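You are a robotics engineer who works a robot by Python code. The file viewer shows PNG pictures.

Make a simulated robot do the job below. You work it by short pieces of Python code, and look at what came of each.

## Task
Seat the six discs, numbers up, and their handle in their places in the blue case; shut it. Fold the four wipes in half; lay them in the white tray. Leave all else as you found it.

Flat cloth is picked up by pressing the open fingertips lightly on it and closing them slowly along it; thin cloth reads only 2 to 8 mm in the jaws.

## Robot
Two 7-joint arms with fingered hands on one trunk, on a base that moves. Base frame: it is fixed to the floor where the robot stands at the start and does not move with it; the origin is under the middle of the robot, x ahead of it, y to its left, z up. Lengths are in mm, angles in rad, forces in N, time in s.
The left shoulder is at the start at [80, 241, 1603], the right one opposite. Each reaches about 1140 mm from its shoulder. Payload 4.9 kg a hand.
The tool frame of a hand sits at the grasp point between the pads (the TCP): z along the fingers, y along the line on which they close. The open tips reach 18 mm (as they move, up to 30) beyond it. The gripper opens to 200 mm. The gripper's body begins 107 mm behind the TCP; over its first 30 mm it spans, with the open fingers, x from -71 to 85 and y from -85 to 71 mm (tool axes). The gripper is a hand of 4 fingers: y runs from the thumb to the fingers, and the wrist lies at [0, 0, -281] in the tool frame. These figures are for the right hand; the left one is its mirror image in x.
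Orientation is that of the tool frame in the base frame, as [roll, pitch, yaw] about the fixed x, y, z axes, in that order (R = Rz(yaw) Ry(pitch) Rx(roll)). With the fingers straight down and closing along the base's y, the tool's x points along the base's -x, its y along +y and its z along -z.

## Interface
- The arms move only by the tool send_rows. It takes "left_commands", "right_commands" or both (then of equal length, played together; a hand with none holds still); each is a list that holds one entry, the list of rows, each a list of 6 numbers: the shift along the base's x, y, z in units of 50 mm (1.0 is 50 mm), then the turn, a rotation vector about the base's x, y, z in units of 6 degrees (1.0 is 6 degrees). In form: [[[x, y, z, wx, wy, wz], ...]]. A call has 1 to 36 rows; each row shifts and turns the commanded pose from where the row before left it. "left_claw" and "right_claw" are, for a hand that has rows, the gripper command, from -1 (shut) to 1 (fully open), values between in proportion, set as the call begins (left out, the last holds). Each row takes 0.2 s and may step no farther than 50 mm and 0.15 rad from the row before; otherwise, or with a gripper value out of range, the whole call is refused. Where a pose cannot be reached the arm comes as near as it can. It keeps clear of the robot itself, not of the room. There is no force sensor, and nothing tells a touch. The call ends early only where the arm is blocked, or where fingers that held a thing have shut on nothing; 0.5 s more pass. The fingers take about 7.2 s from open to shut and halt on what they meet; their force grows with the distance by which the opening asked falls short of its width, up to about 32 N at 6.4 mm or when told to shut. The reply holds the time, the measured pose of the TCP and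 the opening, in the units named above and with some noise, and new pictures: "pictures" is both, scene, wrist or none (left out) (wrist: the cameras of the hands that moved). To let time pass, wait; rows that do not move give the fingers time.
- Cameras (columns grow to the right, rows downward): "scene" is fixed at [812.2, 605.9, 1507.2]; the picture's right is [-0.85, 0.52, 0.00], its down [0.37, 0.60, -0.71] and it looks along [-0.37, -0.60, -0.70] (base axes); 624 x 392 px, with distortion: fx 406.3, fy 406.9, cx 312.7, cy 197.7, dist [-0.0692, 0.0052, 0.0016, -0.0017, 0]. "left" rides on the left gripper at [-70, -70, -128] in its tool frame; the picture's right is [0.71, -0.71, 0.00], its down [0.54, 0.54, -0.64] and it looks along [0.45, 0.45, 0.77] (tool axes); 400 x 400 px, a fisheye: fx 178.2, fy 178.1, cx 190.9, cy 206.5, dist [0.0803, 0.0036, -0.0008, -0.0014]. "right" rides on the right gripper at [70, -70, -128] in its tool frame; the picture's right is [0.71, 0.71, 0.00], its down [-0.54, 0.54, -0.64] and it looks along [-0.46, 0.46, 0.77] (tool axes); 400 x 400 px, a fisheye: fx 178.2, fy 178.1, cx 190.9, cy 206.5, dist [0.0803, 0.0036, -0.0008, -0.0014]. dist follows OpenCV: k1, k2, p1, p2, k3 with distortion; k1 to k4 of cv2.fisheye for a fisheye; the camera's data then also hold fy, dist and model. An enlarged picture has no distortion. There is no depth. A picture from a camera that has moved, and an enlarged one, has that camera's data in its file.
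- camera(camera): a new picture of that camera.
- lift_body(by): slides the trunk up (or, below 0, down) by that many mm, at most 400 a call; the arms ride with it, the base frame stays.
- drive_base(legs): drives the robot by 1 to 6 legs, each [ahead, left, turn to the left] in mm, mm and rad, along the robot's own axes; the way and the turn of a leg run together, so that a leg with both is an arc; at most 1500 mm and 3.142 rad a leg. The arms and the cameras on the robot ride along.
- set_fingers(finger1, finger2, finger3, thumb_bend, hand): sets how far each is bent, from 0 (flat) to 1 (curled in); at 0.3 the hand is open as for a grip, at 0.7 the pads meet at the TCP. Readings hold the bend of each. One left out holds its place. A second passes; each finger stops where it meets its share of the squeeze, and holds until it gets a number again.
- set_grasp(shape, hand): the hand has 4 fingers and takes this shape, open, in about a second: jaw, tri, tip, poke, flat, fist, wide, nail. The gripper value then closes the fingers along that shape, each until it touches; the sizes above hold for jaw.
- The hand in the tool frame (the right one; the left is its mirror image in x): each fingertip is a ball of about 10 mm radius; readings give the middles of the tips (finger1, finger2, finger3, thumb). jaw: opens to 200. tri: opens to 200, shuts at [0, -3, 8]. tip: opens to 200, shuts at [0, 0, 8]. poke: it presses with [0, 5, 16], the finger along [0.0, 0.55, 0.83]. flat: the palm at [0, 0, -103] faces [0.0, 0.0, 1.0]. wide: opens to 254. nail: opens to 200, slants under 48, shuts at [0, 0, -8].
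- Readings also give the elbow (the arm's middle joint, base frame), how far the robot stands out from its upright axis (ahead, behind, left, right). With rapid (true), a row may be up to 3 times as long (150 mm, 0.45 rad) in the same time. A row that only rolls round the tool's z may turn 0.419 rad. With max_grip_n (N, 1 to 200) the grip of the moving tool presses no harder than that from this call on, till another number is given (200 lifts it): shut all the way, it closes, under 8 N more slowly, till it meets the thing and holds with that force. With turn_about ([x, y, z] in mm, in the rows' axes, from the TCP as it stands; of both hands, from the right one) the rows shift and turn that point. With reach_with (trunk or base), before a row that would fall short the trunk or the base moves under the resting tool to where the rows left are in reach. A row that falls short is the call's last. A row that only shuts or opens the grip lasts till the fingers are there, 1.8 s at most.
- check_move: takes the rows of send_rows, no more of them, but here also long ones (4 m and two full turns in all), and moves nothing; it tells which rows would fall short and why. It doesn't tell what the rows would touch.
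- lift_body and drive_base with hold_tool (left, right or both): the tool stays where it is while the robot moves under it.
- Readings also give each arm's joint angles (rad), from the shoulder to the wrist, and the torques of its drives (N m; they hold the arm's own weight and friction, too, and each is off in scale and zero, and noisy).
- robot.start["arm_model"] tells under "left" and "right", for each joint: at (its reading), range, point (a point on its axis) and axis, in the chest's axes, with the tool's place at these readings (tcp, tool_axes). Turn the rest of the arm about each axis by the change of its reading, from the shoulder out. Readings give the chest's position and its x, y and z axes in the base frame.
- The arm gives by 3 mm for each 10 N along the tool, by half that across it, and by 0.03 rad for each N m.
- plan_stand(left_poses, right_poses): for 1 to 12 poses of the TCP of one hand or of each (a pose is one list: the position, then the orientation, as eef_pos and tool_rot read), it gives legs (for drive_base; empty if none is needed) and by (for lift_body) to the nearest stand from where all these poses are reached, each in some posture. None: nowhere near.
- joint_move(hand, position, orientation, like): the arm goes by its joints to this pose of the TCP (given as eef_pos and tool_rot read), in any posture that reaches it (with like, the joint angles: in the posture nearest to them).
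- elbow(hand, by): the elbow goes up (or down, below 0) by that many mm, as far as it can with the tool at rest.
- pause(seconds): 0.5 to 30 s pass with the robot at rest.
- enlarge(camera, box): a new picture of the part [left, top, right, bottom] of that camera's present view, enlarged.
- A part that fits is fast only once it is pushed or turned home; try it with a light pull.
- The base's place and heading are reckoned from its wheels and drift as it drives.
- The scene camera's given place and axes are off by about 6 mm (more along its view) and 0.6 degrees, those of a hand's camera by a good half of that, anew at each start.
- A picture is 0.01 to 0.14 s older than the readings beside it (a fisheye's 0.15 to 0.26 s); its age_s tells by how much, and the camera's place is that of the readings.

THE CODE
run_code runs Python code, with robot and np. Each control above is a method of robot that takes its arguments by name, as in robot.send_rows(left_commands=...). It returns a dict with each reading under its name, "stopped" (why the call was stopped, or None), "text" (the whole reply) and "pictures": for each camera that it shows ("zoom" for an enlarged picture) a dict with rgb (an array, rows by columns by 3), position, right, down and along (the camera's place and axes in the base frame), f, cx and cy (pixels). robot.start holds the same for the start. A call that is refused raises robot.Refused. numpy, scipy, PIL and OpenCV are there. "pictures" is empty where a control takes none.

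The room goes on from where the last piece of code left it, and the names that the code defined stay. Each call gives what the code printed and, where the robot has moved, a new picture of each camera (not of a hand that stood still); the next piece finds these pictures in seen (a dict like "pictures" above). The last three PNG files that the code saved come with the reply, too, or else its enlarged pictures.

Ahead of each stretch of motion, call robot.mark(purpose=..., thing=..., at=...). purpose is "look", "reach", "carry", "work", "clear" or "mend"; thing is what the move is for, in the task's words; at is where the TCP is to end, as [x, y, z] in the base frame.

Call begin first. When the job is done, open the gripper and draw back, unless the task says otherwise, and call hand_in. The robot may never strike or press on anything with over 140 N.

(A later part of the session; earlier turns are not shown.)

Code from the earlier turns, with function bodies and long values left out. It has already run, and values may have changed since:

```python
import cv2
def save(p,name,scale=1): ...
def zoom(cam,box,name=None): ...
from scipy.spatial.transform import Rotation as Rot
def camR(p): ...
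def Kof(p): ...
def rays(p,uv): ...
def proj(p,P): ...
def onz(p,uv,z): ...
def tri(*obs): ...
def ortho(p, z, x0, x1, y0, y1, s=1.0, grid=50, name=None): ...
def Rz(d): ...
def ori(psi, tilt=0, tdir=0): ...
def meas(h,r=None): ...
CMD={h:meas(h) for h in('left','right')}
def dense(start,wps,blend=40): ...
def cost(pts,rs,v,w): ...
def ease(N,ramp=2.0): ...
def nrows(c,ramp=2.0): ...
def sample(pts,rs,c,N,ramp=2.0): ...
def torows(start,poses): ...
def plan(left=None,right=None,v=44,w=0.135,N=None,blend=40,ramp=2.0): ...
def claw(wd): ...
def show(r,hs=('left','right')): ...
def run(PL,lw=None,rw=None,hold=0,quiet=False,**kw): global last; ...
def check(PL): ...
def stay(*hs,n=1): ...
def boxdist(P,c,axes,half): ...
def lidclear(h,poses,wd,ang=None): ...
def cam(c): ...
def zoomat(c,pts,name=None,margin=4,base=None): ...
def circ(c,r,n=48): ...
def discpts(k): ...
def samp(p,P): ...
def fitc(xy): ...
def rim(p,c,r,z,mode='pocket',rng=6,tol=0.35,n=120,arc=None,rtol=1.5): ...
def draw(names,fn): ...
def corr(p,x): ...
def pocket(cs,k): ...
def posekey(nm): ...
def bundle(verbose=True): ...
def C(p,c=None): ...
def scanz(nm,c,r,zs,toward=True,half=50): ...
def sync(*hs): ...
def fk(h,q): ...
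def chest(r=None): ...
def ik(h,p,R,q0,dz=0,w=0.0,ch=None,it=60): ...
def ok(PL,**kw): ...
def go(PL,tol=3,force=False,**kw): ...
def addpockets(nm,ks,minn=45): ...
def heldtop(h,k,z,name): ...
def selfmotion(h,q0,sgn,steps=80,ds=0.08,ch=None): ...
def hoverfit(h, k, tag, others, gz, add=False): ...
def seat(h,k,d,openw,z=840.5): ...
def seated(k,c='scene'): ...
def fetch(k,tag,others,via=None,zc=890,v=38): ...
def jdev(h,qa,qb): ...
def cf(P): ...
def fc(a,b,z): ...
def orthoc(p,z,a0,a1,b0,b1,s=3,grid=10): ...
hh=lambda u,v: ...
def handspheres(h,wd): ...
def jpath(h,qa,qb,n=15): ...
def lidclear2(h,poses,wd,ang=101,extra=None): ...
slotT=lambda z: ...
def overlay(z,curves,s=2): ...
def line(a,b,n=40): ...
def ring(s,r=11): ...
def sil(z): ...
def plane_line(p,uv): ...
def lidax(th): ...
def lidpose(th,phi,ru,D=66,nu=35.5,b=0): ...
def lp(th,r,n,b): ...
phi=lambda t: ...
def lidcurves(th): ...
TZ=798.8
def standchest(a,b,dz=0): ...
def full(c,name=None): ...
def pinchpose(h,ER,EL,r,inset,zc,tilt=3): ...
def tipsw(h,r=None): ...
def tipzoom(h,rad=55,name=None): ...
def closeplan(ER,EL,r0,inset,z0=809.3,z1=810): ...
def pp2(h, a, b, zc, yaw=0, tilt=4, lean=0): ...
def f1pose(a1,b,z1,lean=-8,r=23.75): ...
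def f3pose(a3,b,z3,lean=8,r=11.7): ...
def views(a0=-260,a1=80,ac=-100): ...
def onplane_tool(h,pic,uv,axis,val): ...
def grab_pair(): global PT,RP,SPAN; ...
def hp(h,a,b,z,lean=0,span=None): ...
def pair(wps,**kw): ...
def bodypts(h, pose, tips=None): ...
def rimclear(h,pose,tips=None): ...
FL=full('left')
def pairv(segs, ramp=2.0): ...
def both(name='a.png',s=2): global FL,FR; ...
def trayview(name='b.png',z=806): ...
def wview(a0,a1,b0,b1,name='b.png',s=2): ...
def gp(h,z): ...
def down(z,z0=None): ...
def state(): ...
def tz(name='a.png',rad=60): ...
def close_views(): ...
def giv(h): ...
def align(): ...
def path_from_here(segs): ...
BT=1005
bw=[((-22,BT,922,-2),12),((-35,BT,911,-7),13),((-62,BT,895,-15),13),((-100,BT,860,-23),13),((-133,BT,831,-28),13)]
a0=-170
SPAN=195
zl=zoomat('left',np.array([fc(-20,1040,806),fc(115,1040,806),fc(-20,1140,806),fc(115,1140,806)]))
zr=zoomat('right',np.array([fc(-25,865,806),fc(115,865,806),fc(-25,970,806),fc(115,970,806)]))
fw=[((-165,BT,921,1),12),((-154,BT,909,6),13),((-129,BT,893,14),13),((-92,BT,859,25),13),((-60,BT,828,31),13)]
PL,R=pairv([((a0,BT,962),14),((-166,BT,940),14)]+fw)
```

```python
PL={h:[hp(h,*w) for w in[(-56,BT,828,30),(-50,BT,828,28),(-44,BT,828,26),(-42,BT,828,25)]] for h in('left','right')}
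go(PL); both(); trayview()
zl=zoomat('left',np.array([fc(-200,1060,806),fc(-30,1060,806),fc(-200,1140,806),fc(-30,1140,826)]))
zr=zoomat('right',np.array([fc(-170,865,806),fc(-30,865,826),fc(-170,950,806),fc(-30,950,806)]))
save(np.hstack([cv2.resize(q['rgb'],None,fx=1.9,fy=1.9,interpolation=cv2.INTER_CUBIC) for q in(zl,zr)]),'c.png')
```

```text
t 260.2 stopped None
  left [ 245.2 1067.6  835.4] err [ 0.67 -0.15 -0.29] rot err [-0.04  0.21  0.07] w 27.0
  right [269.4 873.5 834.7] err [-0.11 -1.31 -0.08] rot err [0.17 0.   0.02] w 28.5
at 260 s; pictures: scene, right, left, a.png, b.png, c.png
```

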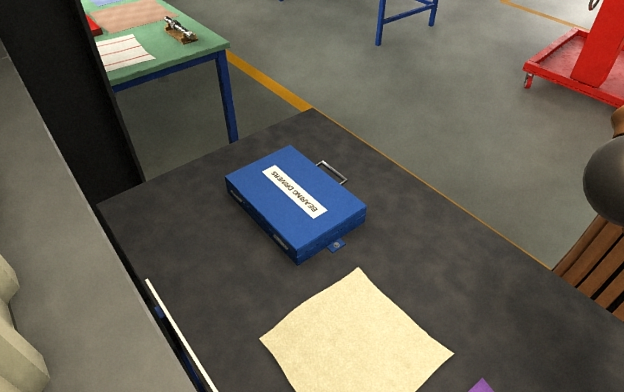

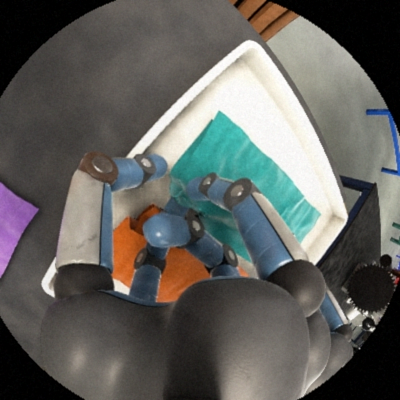

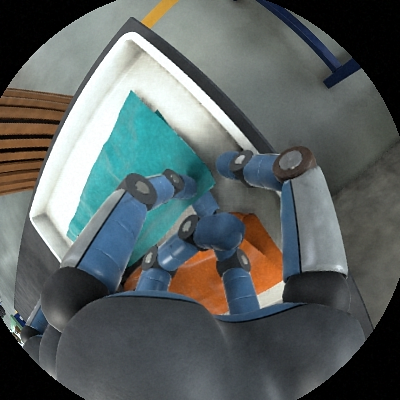

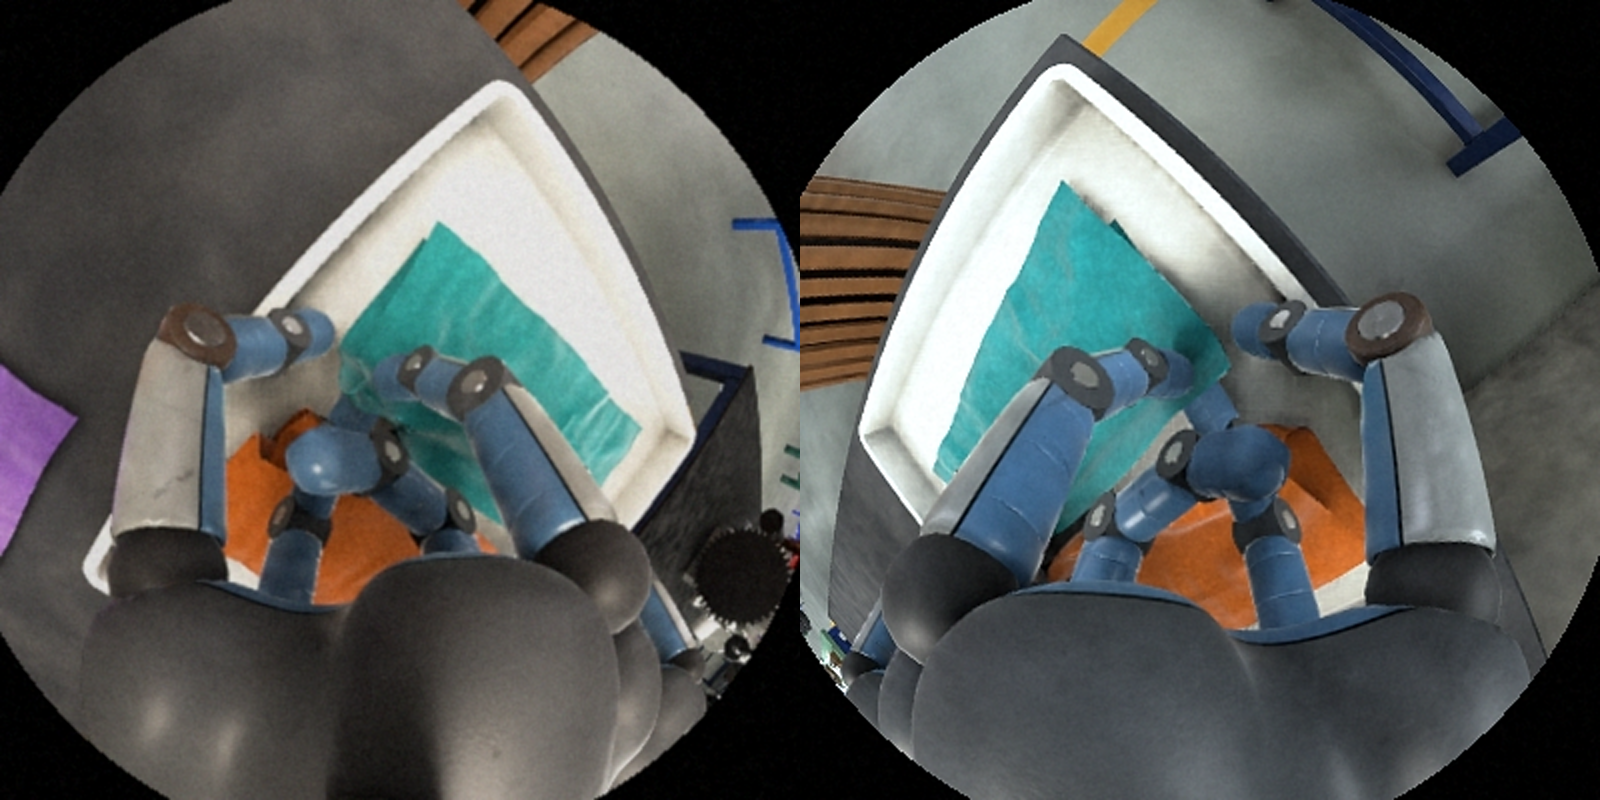

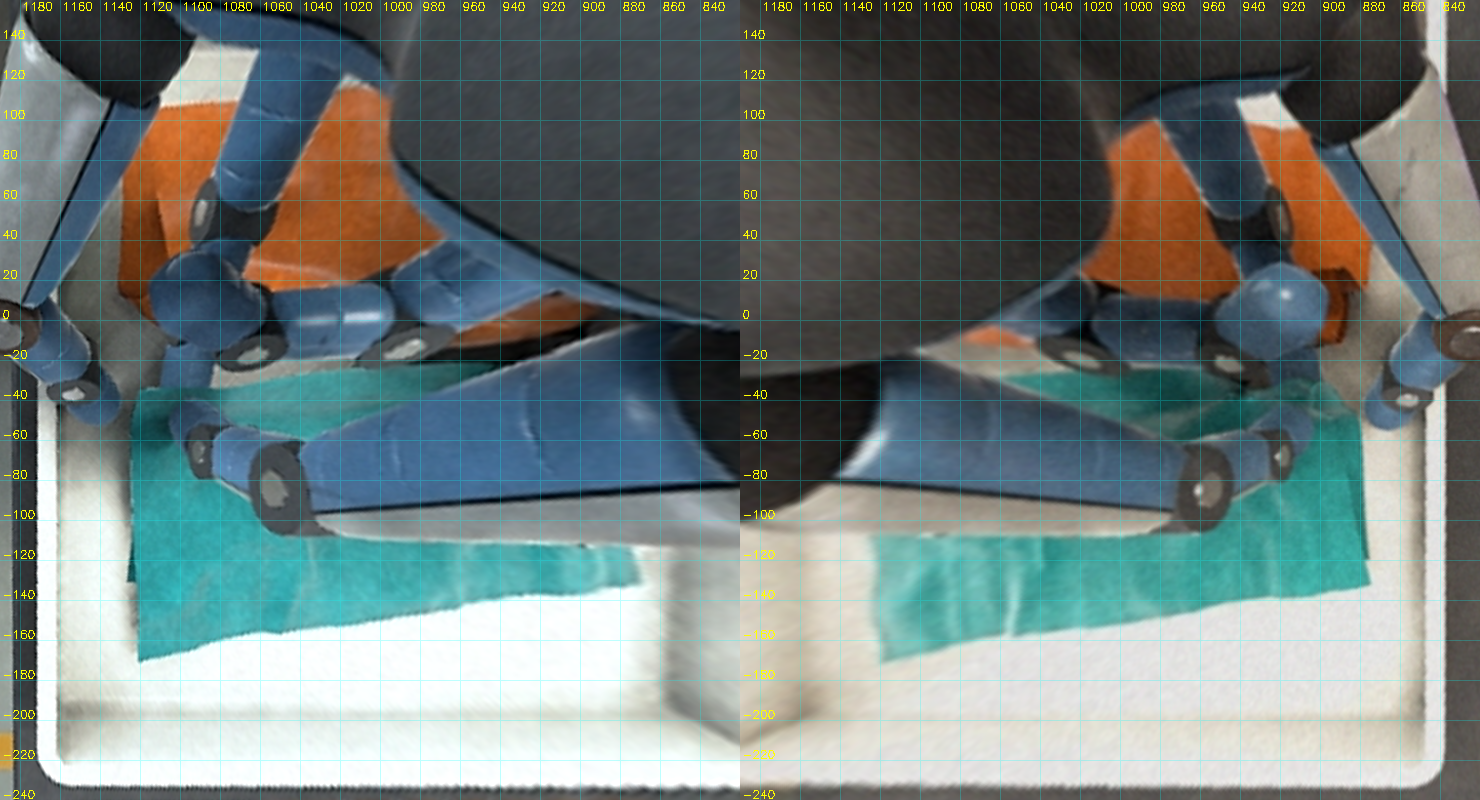

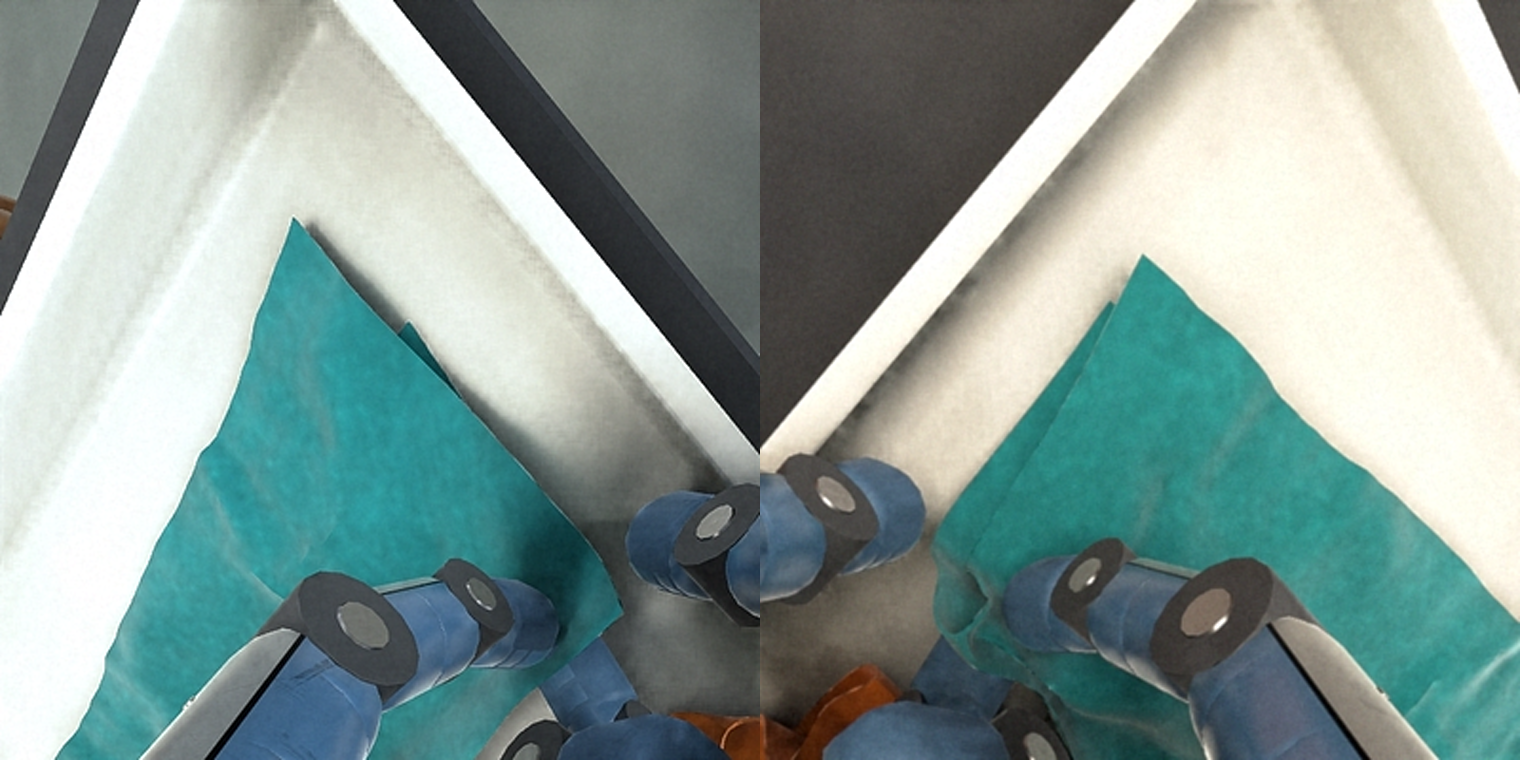

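```python
bw=[((108,BT,950,-1),12),((98,BT,938,-4),13),((73,BT,922,-10),14),((48,BT,903,-16),14),((13,BT,868,-26),14),((-20,BT,834,-33),13)]
PL,R=pairv([((-42,BT,828,25),16),((-62,BT,880,14),28),((-55,BT,950,3),32),((-10,BT,982,0),32),((85,BT,985,0),22),((108,BT,968,0),14)]+bw)
print(len(R),ok(PL),[[rimclear(h,hp(h,*w)) for h in('left','right')] for w,_ in bw[-2:]])
robot.mark(purpose='mend',thing='teal wipe (even its edges, lay on the orange one)',at=PL['right'][-1][0].tolist())
go(PL); state(); both(); trayview()
zl=zoomat('left',np.array([fc(-40,1030,806),fc(120,1030,806),fc(-40,1140,806),fc(120,1140,836)]))
zr=zoomat('right',np.array([fc(-40,865,806),fc(120,865,836),fc(-40,980,806),fc(120,980,806)]))
save(np.hstack([cv2.resize(q['rgb'],None,fx=1.9,fy=1.9,interpolation=cv2.INTER_CUBIC) for q in(zl,zr)]),'c.png')
```

```text
29 True [[(np.float64(30.8), np.float64(853.4)), (np.float64(28.7), np.float64(852.7))], [(np.float64(6.3), np.float64(818.3)), (np.float64(4.1), np.float64(817.6))]]
t 266.6 stopped None
  left [ 259.6 1069.2  839.7] err [ 0.99 -0.43 -0.67] rot err [0.09 0.01 0.06] w 27.0
  right [285.2 876.  838.3] err [ 0.46 -0.85 -0.89] rot err [0.22 0.26 0.03] w 28.5
left near [ -28.4 1101.8  828.6] far [ -10.  1102.6  837. ] gap 20.2 give [ 0.99 -0.43 -0.67] [0.71, 1.0, 0.69, 0.58]
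right near [-27.8 908.1 827.8] far [-10.8 907.2 837.6] gap 19.7 give [ 0.46 -0.85 -0.89] [0.7, 1.0, 0.7, 0.57]
at 267 s; pictures: scene, right, left, a.png, b.png, c.png
```

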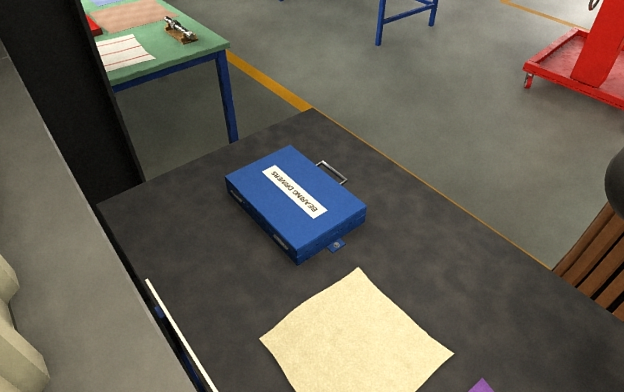

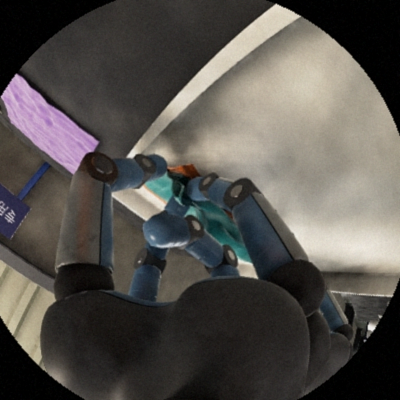

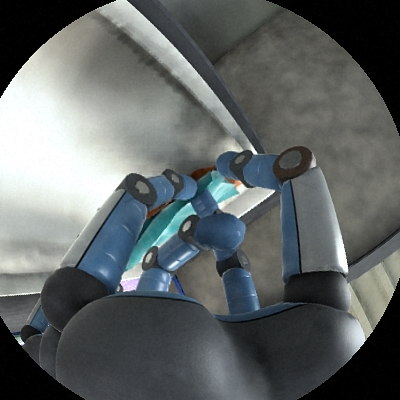

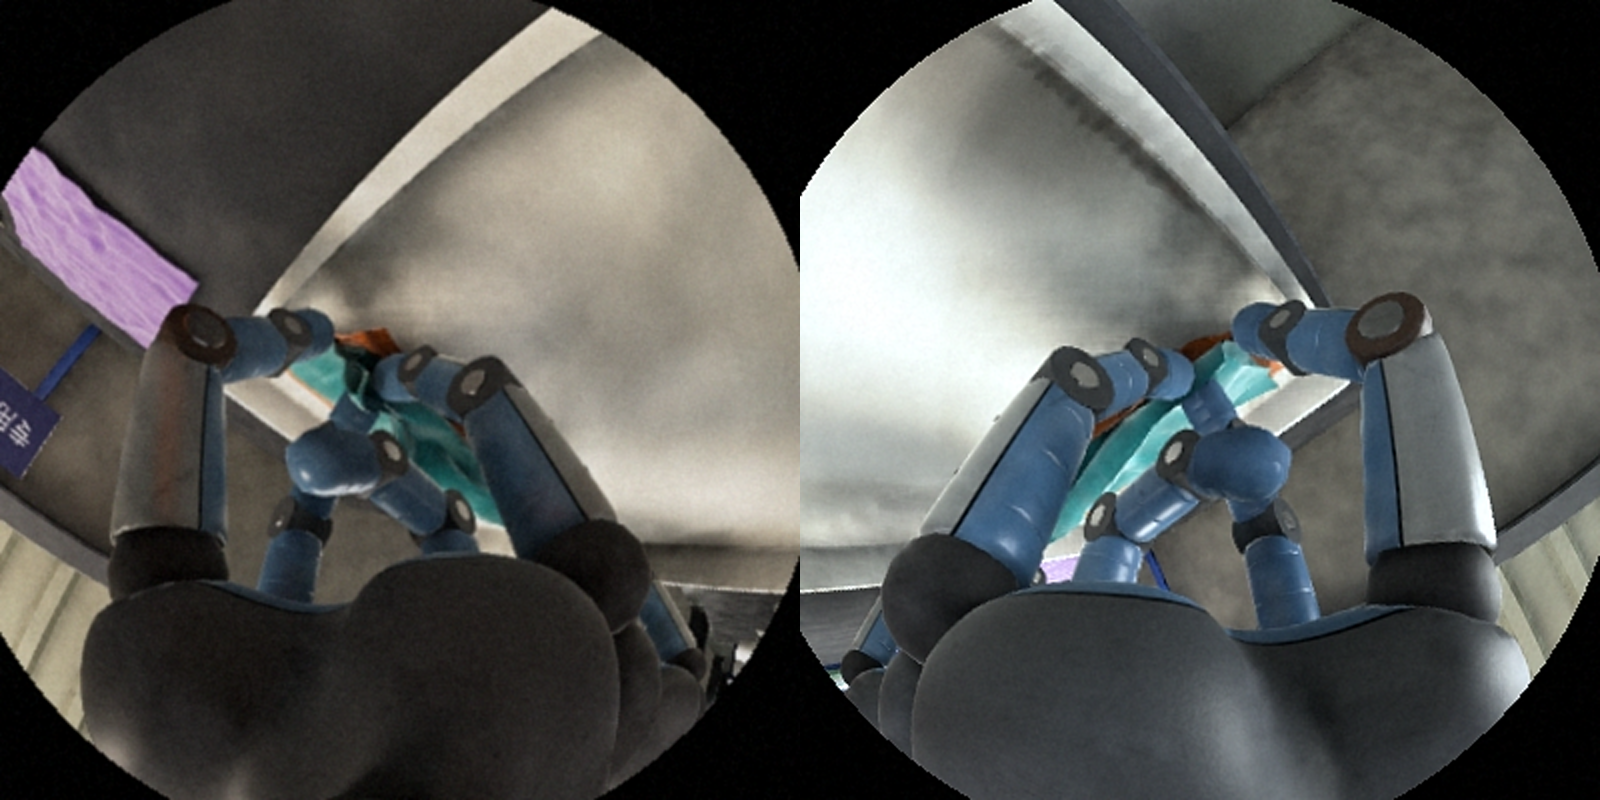

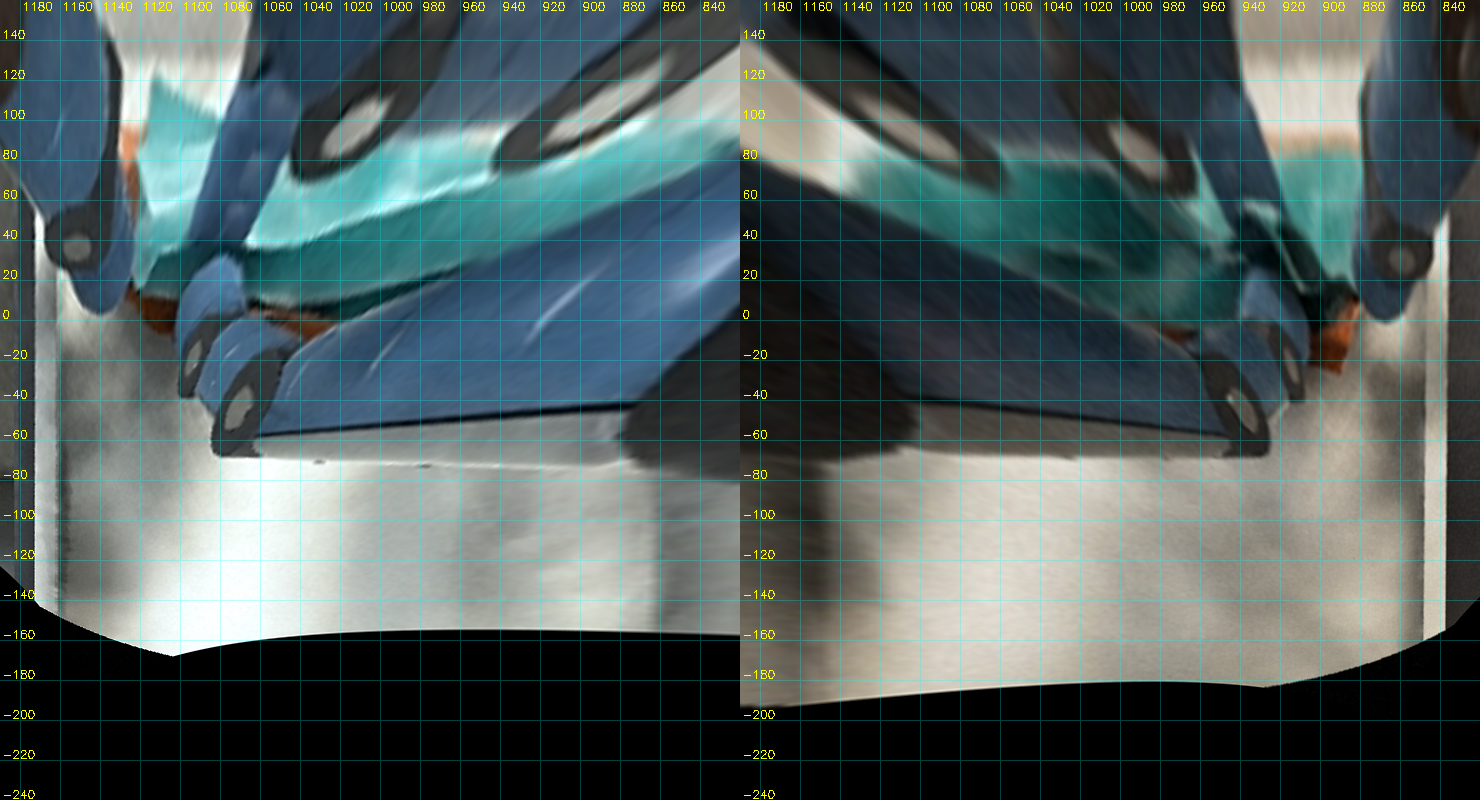

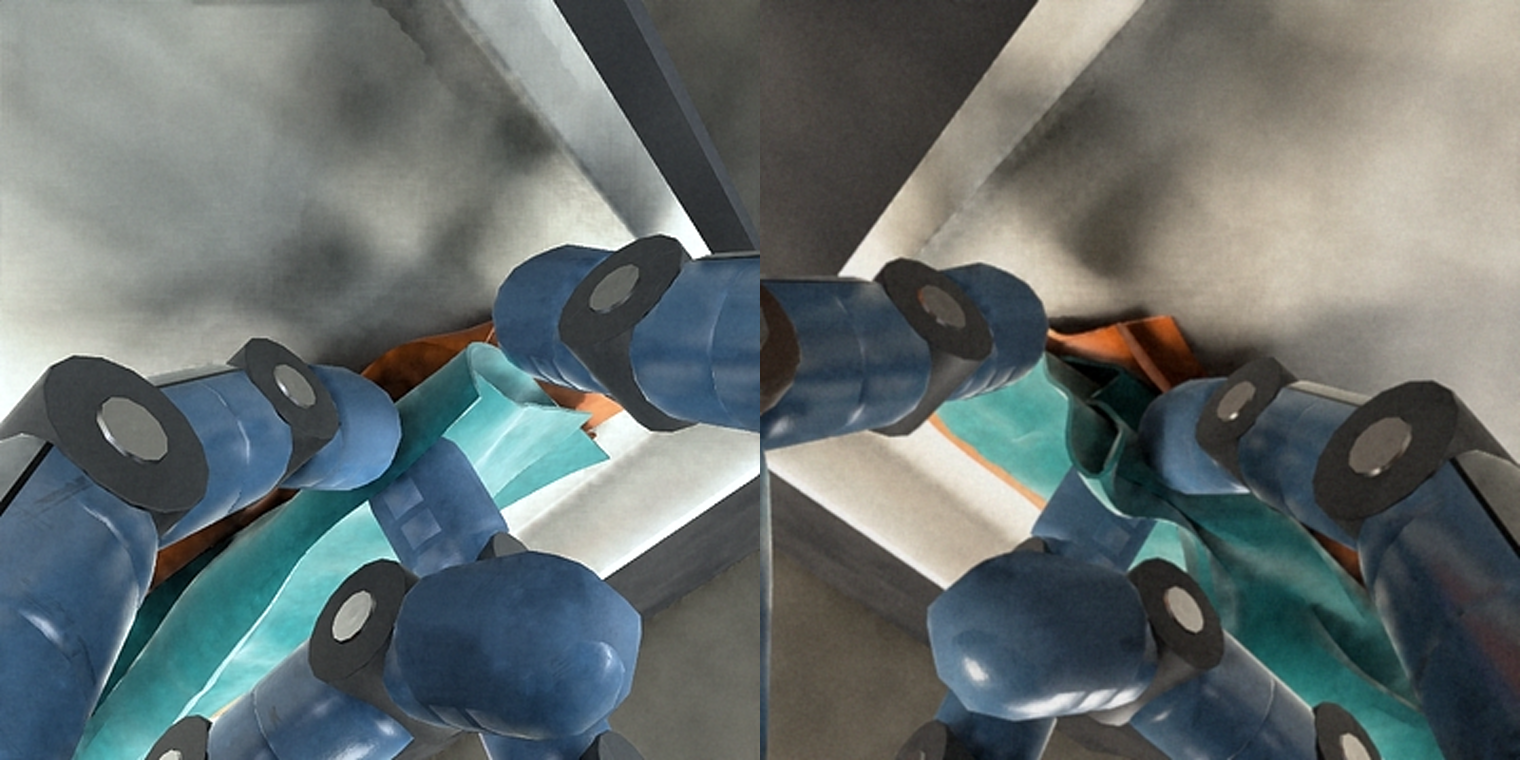

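```python
robot.mark(purpose='clear',thing='teal wipe',at=hp('right',-20,BT-90,975,0)[0].tolist())
last=robot.set_fingers(hand='left',finger1=0.61,finger3=0.61)
last=robot.set_fingers(hand='right',finger1=0.61,finger3=0.61)
state()
PL,R=pairv([((-20,BT,834,-33),12),((-52,BT,838,-32),18),((-66,BT,880,-22),28),((-45,BT-25,945,-8),34),((0,BT-75,975,0),28)])
go(PL); both(); trayview()
zl=zoomat('left',np.array([fc(-40,1030,806),fc(120,1030,806),fc(-40,1140,806),fc(120,1140,836)]))
zr=zoomat('right',np.array([fc(-40,865,806),fc(120,865,836),fc(-40,980,806),fc(120,980,806)]))
save(np.hstack([cv2.resize(q['rgb'],None,fx=1.9,fy=1.9,interpolation=cv2.INTER_CUBIC) for q in(zl,zr)]),'c.png')
```

```text
left near [ -47.2 1102.8  815.6] far [   7.1 1103.1  850.6] gap 64.6 give [ 0.69 -0.33 -0.47] [0.61, 1.0, 0.61, 0.58]
right near [-44.5 906.5 816.5] far [  5.  906.5 847.7] gap 58.5 give [ 0.06 -0.65 -0.49] [0.62, 1.0, 0.62, 0.57]
t 271.8 stopped None
  left [293.2 997.8 982.8] err [ 0.57 -0.72 -0.32] rot err [-0.18 -0.02  0.06] w 36.9
  right [318.  805.  981.5] err [-0.06 -0.64 -0.44] rot err [ 0.71 -0.02 -0.13] w 37.6
at 272 s; pictures: scene, right, left, a.png, b.png, c.png
```

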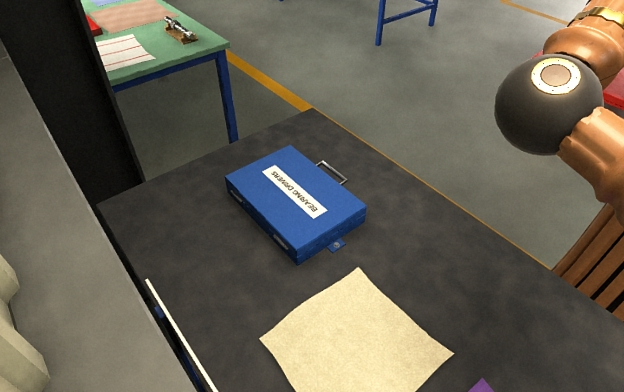

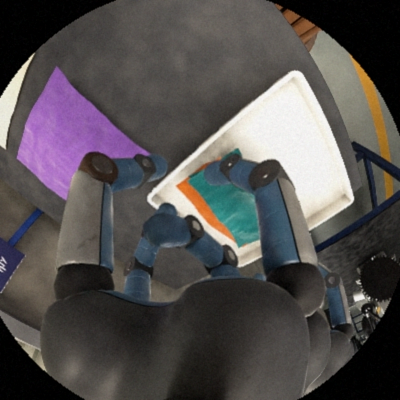

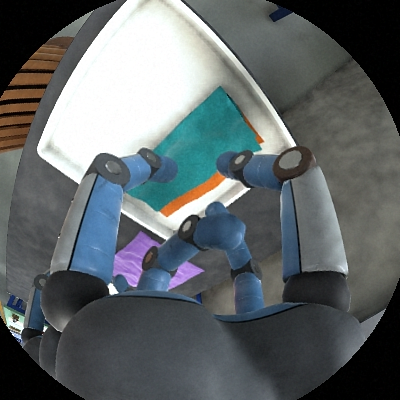

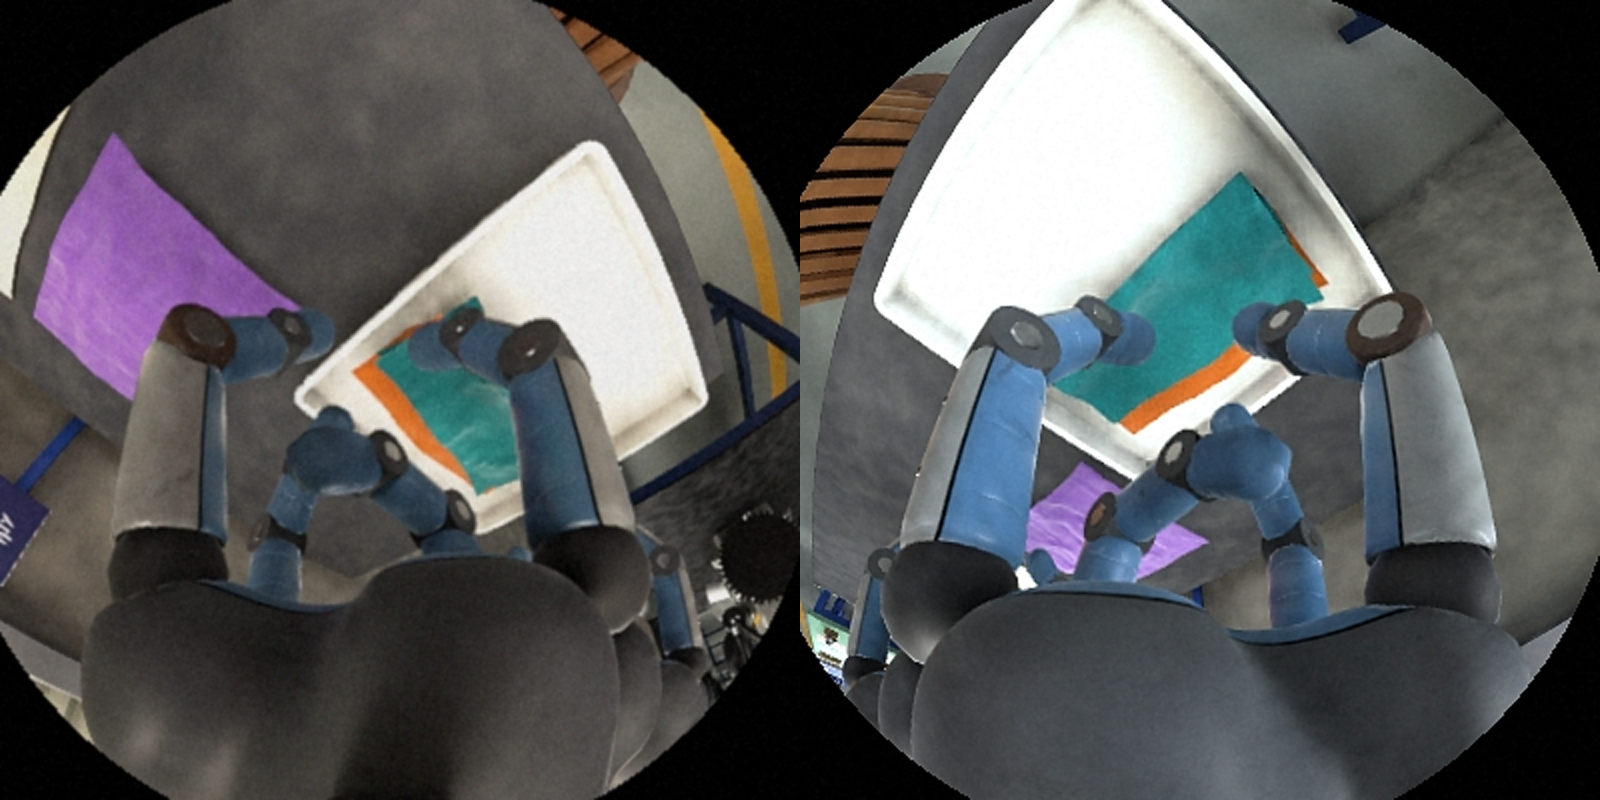

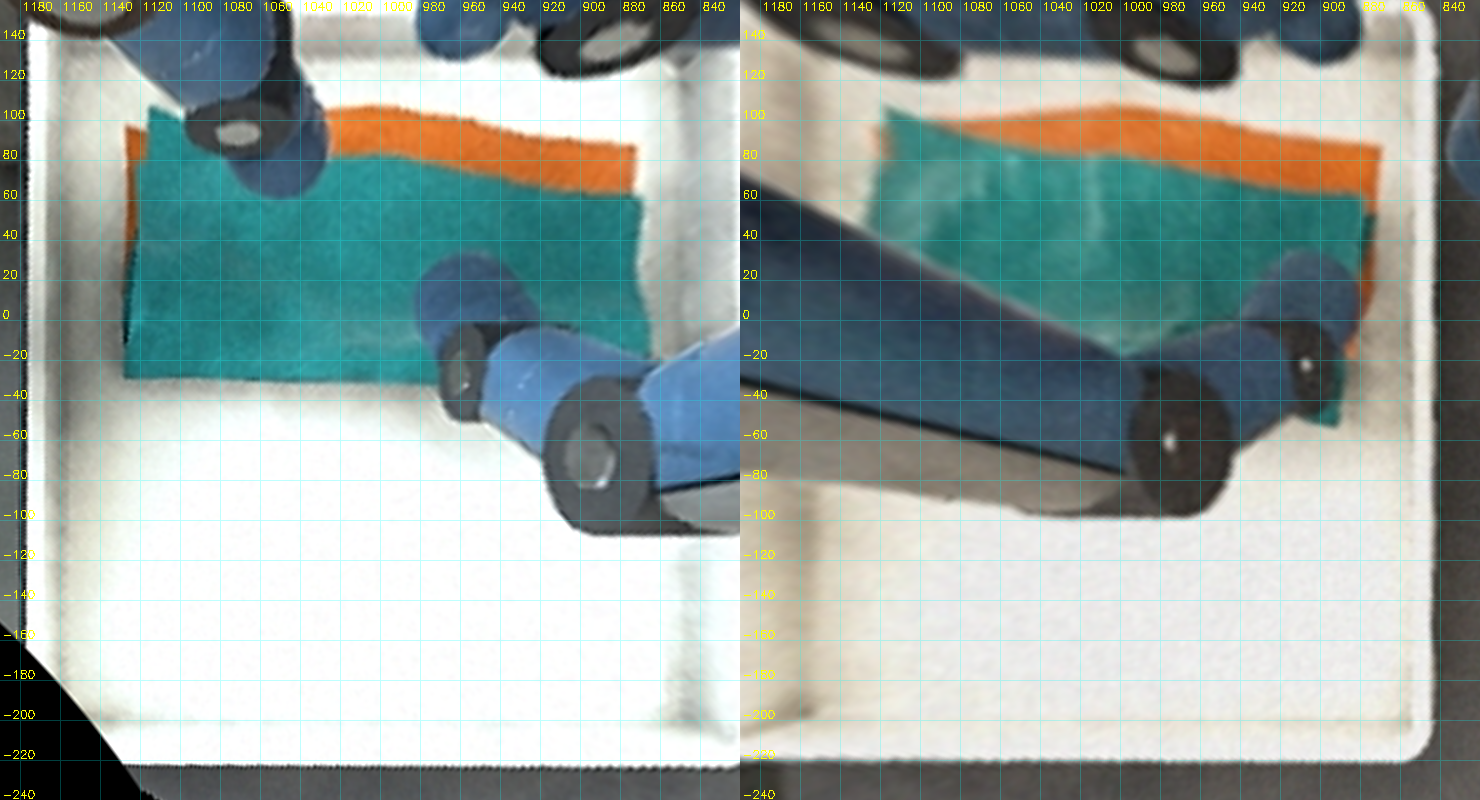

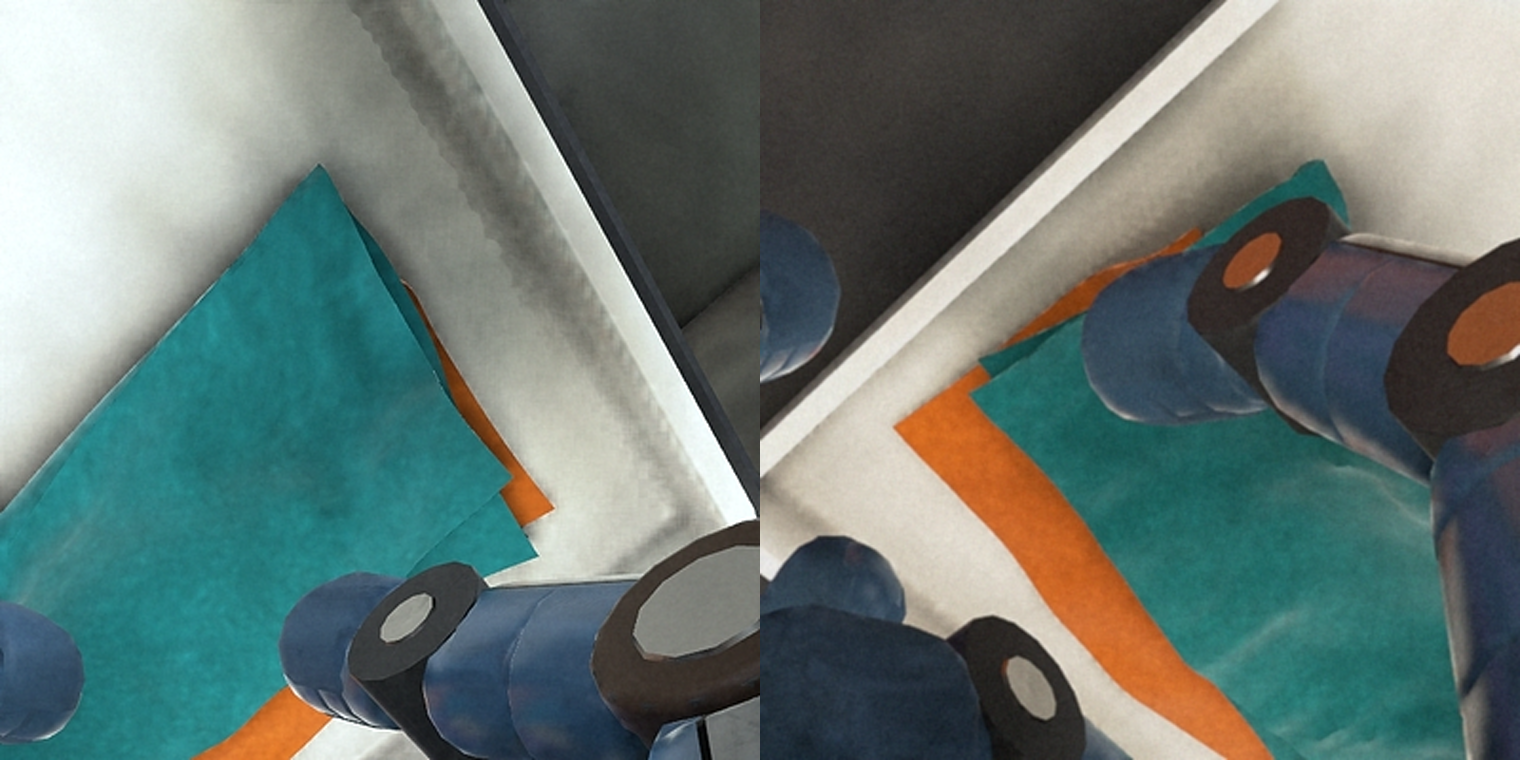

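```python
ZC=zoom('scene',[250,255,465,392]); ZC['cam']='scene'
yw=1.5
HR=pp2('right',170,260,885,yaw=yw,lean=-4); HL=pp2('left',164,453,885,yaw=yw,lean=-4)
PL=plan(left=[pp2('left',125,620,960,yaw=yw),HL],right=[pp2('right',130,427,960,yaw=yw),HR],v=44,blend=80)
print(len(PL['left']))
robot.mark(purpose='reach',thing='cream wipe',at=HR[0].tolist())
go(PL); state(); both(); wview(40,360,200,520)
save(orthoc(C(ZC),TZ+2,40,360,200,520,s=3,grid=20),'c.png')
```

```text
16
t 276.0 stopped None
  left [533.  447.8 892. ] err [ 1.37 -2.55 -0.96] rot err [-0.01 -0.01 -0.01] w 36.9
  right [563.  259.2 892. ] err [ 0.02 -1.75 -0.96] rot err [ 0.41  0.05 -0.11] w 37.6
time_s: 276.0
left_eef_pos: [533.0, 447.8, 892.0]
left_tool_rot: [-3.072, -0.07, 0.159]
left_grip_width: 36.9
left_shape: fingers
left_bend: [0.61, 1.0, 0.61, 0.58]
left_fingertips: [[-32.3, -0.2, 8.0], [-0.5, -26.1, -57.4], [32.3, -0.5, 8.3], [-0.4, -41.8, 8.3]]
left_joint angles: [-0.213, 1.196, -1.73, 1.051, 1.22, -1.306, -0.199]
left_joint torques: [0.27, 47.15, 10.18, 2.94, -0.13, -0.11, 0.04]
left_elbow: [327.0, 774.0, 1313.0]
right_eef_pos: [563.0, 259.2, 892.0]
right_tool_rot: [-3.079, 0.07, -2.985]
right_grip_width: 37.6
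right_shape: fingers
right_bend: [0.61, 1.0, 0.61, 0.57]
right_fingertips: [[31.8, -0.2, 8.5], [-0.6, -26.8, -56.5], [-32.0, 0.2, 7.6], [0.5, -41.7, 8.5]]
right_joint angles: [1.166, 1.269, -1.99, 1.695, 1.093, -1.197, -0.878]
right_joint torques: [0.06, 32.92, 11.84, 2.2, -0.12, -0.09, 0.41]
right_elbow: [244.0, 25.0, 1334.0]
left joints allow a turn about the tool's z of: [2.793, -3.316]
right joints allow a turn about the tool's z of: [4.538, -2.269]
trunk travel left (down, up): [-501.0, 339.0]
robot x, y, heading: [-123.1, 589.3, 0.151]
stands out: [710.0, 300.0, 330.0, 700.0]
chest position: [-118.4, 586.7, 1482.7]
chest axes: [[0.9886, 0.1508, -0.0046], [-0.1508, 0.9886, 0.0029], [0.005, -0.0022, 1.0]]
Traceback (most recent call last):
  File "code128", line 7, in <module>
    go(PL); state(); both(); wview(40,360,200,520)
    ~~^^^^
  File "code19", line 15, in go
    print(r['text']); sync(*PL.keys()); raise RuntimeError('ended short: '+h)
                                        ^^^^^^^^^^^^^^^^^^^^^^^^^^^^^^^^^^^^^
RuntimeError: ended short: left
at 276 s; pictures: scene, right, left, 811_zoom.png
```

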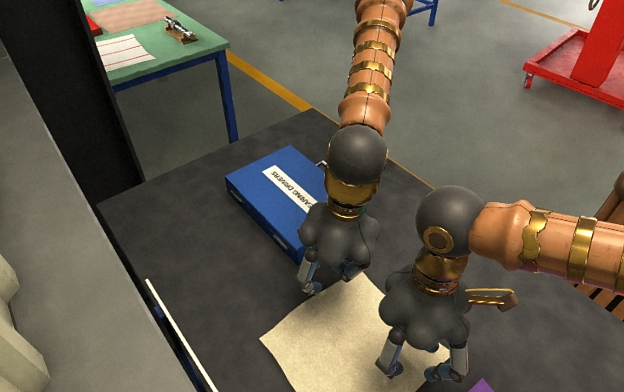

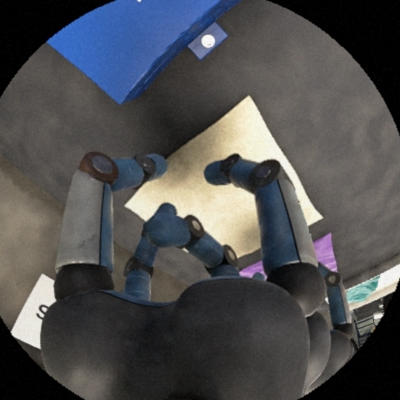

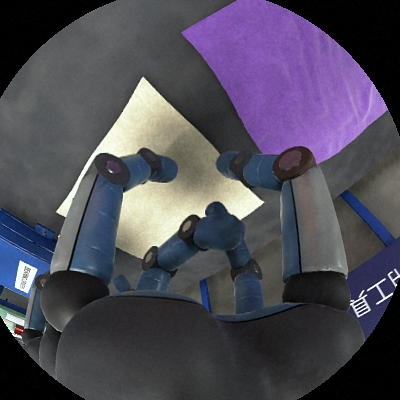

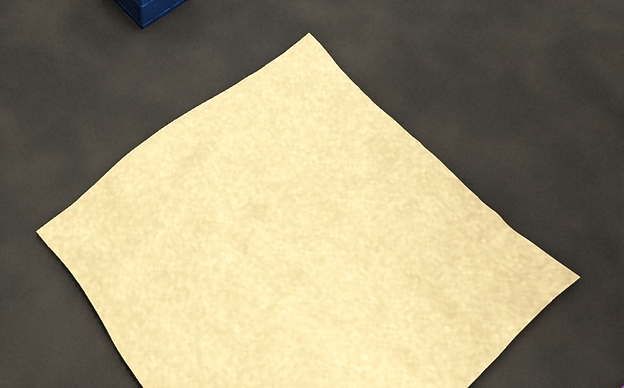

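```python
CMD['left']=HL; CMD['right']=HR
both(); wview(40,360,200,520)
save(orthoc(C(ZC),TZ+2,40,360,200,520,s=3,grid=20),'c.png')
save(orthoc(C(FL),TZ+2,40,360,500,820,s=2.5,grid=20),'a.png')
```

```text
at 276 s; pictures: b.png, c.png, a.png
```

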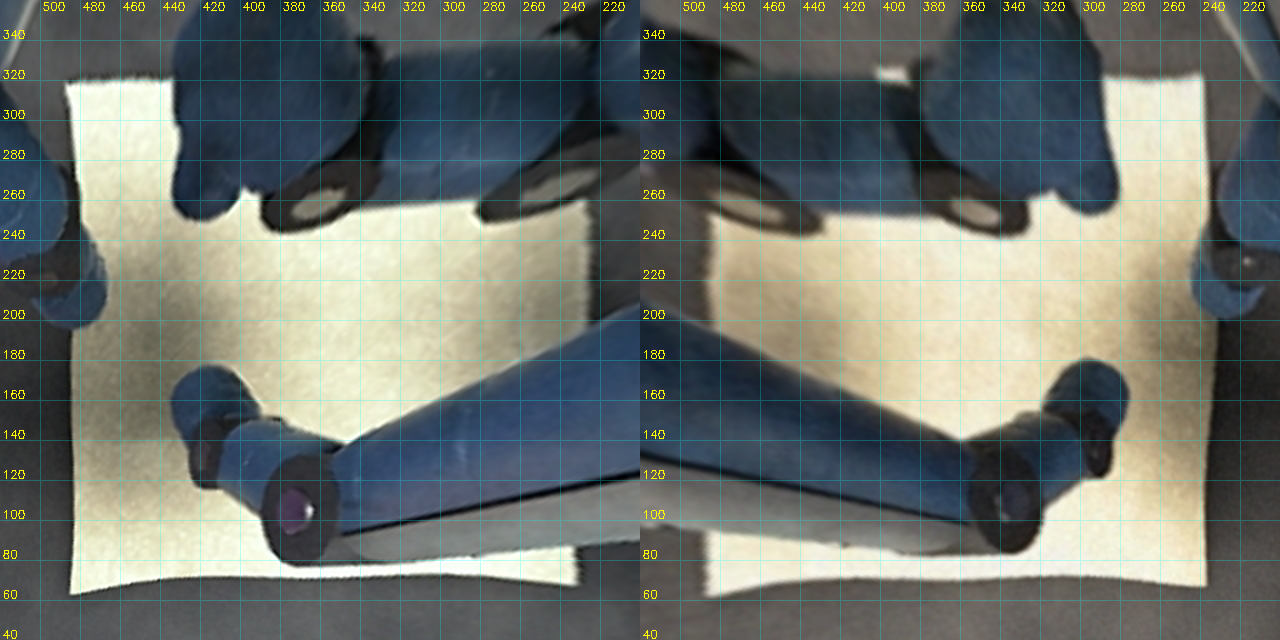

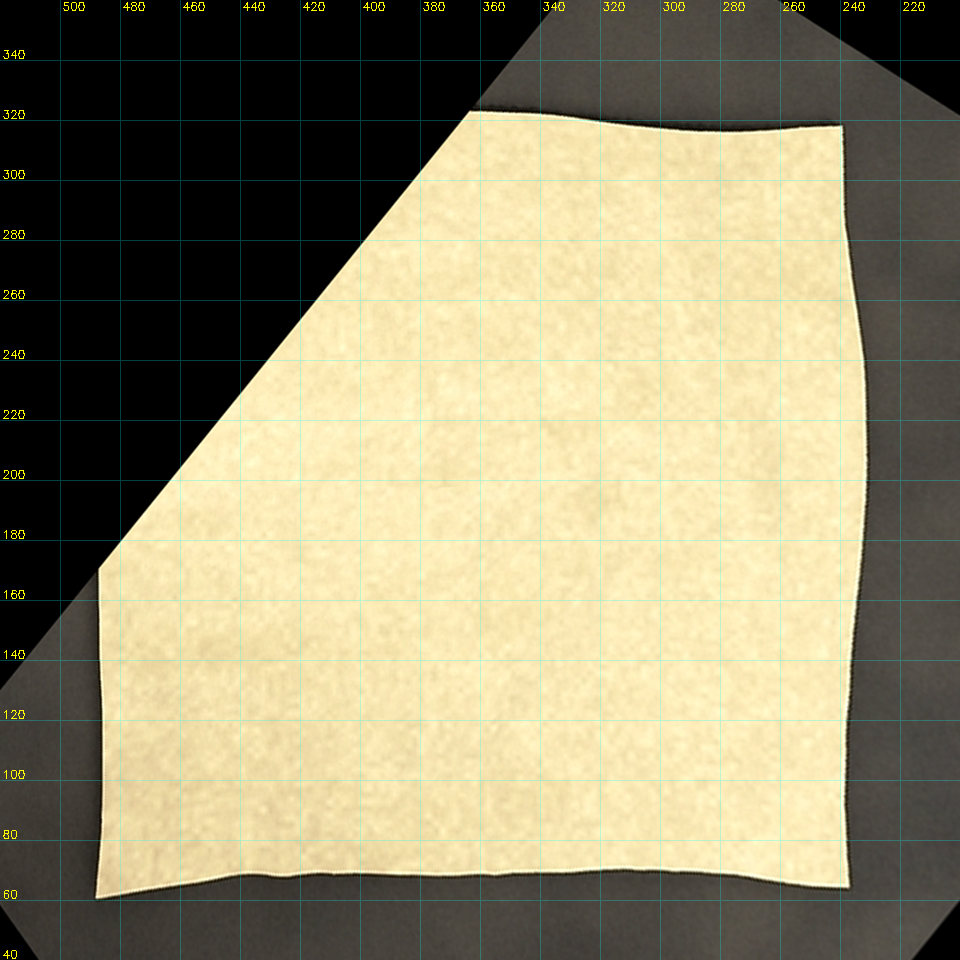

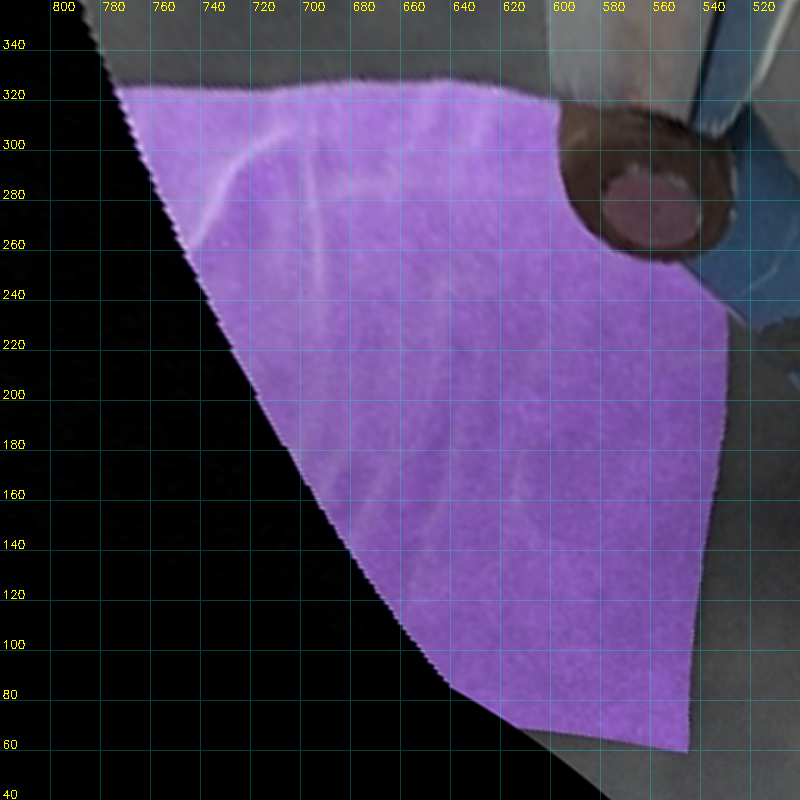

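```python
yw=0.7
NT={'right':[140.5,260],'left':[138.0,457]}
def npose(h,da,z,lean=-4,r=32):
    l=np.radians(lean); y=np.radians(yw)
    d=da+r*np.cos(l)
    return pp2(h,NT[h][0]+d*np.cos(y),NT[h][1]+d*np.sin(y),z-r*np.sin(l),yaw=yw,lean=lean)
go(plan(**{h:[npose(h,0,835),npose(h,0,815.5)] for h in NT},v=16),tol=4)
state(); OFF={h:giv(h) for h in NT}
run({h:[npose(h,0,813.5),npose(h,0,811.7-OFF[h])] for h in NT},quiet=True)
state(); print({h:round(giv(h)-OFF[h],2) for h in NT})
```

```text
t 278.3 stopped None
  left [537.2 455.1 825.4] err [ 0.29 -0.39 -0.29] rot err [-0.18 -0.04 -0.25] w 36.9
  right [565.6 260.9 825.3] err [ 0.27 -0.76 -0.39] rot err [ 0.32 -0.14 -0.01] w 37.6
left near [137.9 456.9 815.2] far [202.4 457.7 819.4] gap 64.6 give [ 0.29 -0.39 -0.29] [0.61, 1.0, 0.61, 0.58]
right near [140.9 259.  814.5] far [204.5 260.2 820.1] gap 63.8 give [ 0.27 -0.76 -0.39] [0.61, 1.0, 0.61, 0.57]
left near [138.1 456.5 811.7] far [202.5 457.3 815.9] gap 64.6 give [ 0.49 -0.79 -0.29] [0.61, 1.0, 0.61, 0.58]
right near [140.3 258.5 811.2] far [203.8 259.7 816.8] gap 63.8 give [-0.33 -1.36 -0.29] [0.61, 1.0, 0.61, 0.57]
{'right': np.float64(0.11), 'left': np.float64(0.01)}
at 279 s; pictures: scene, right, left
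```

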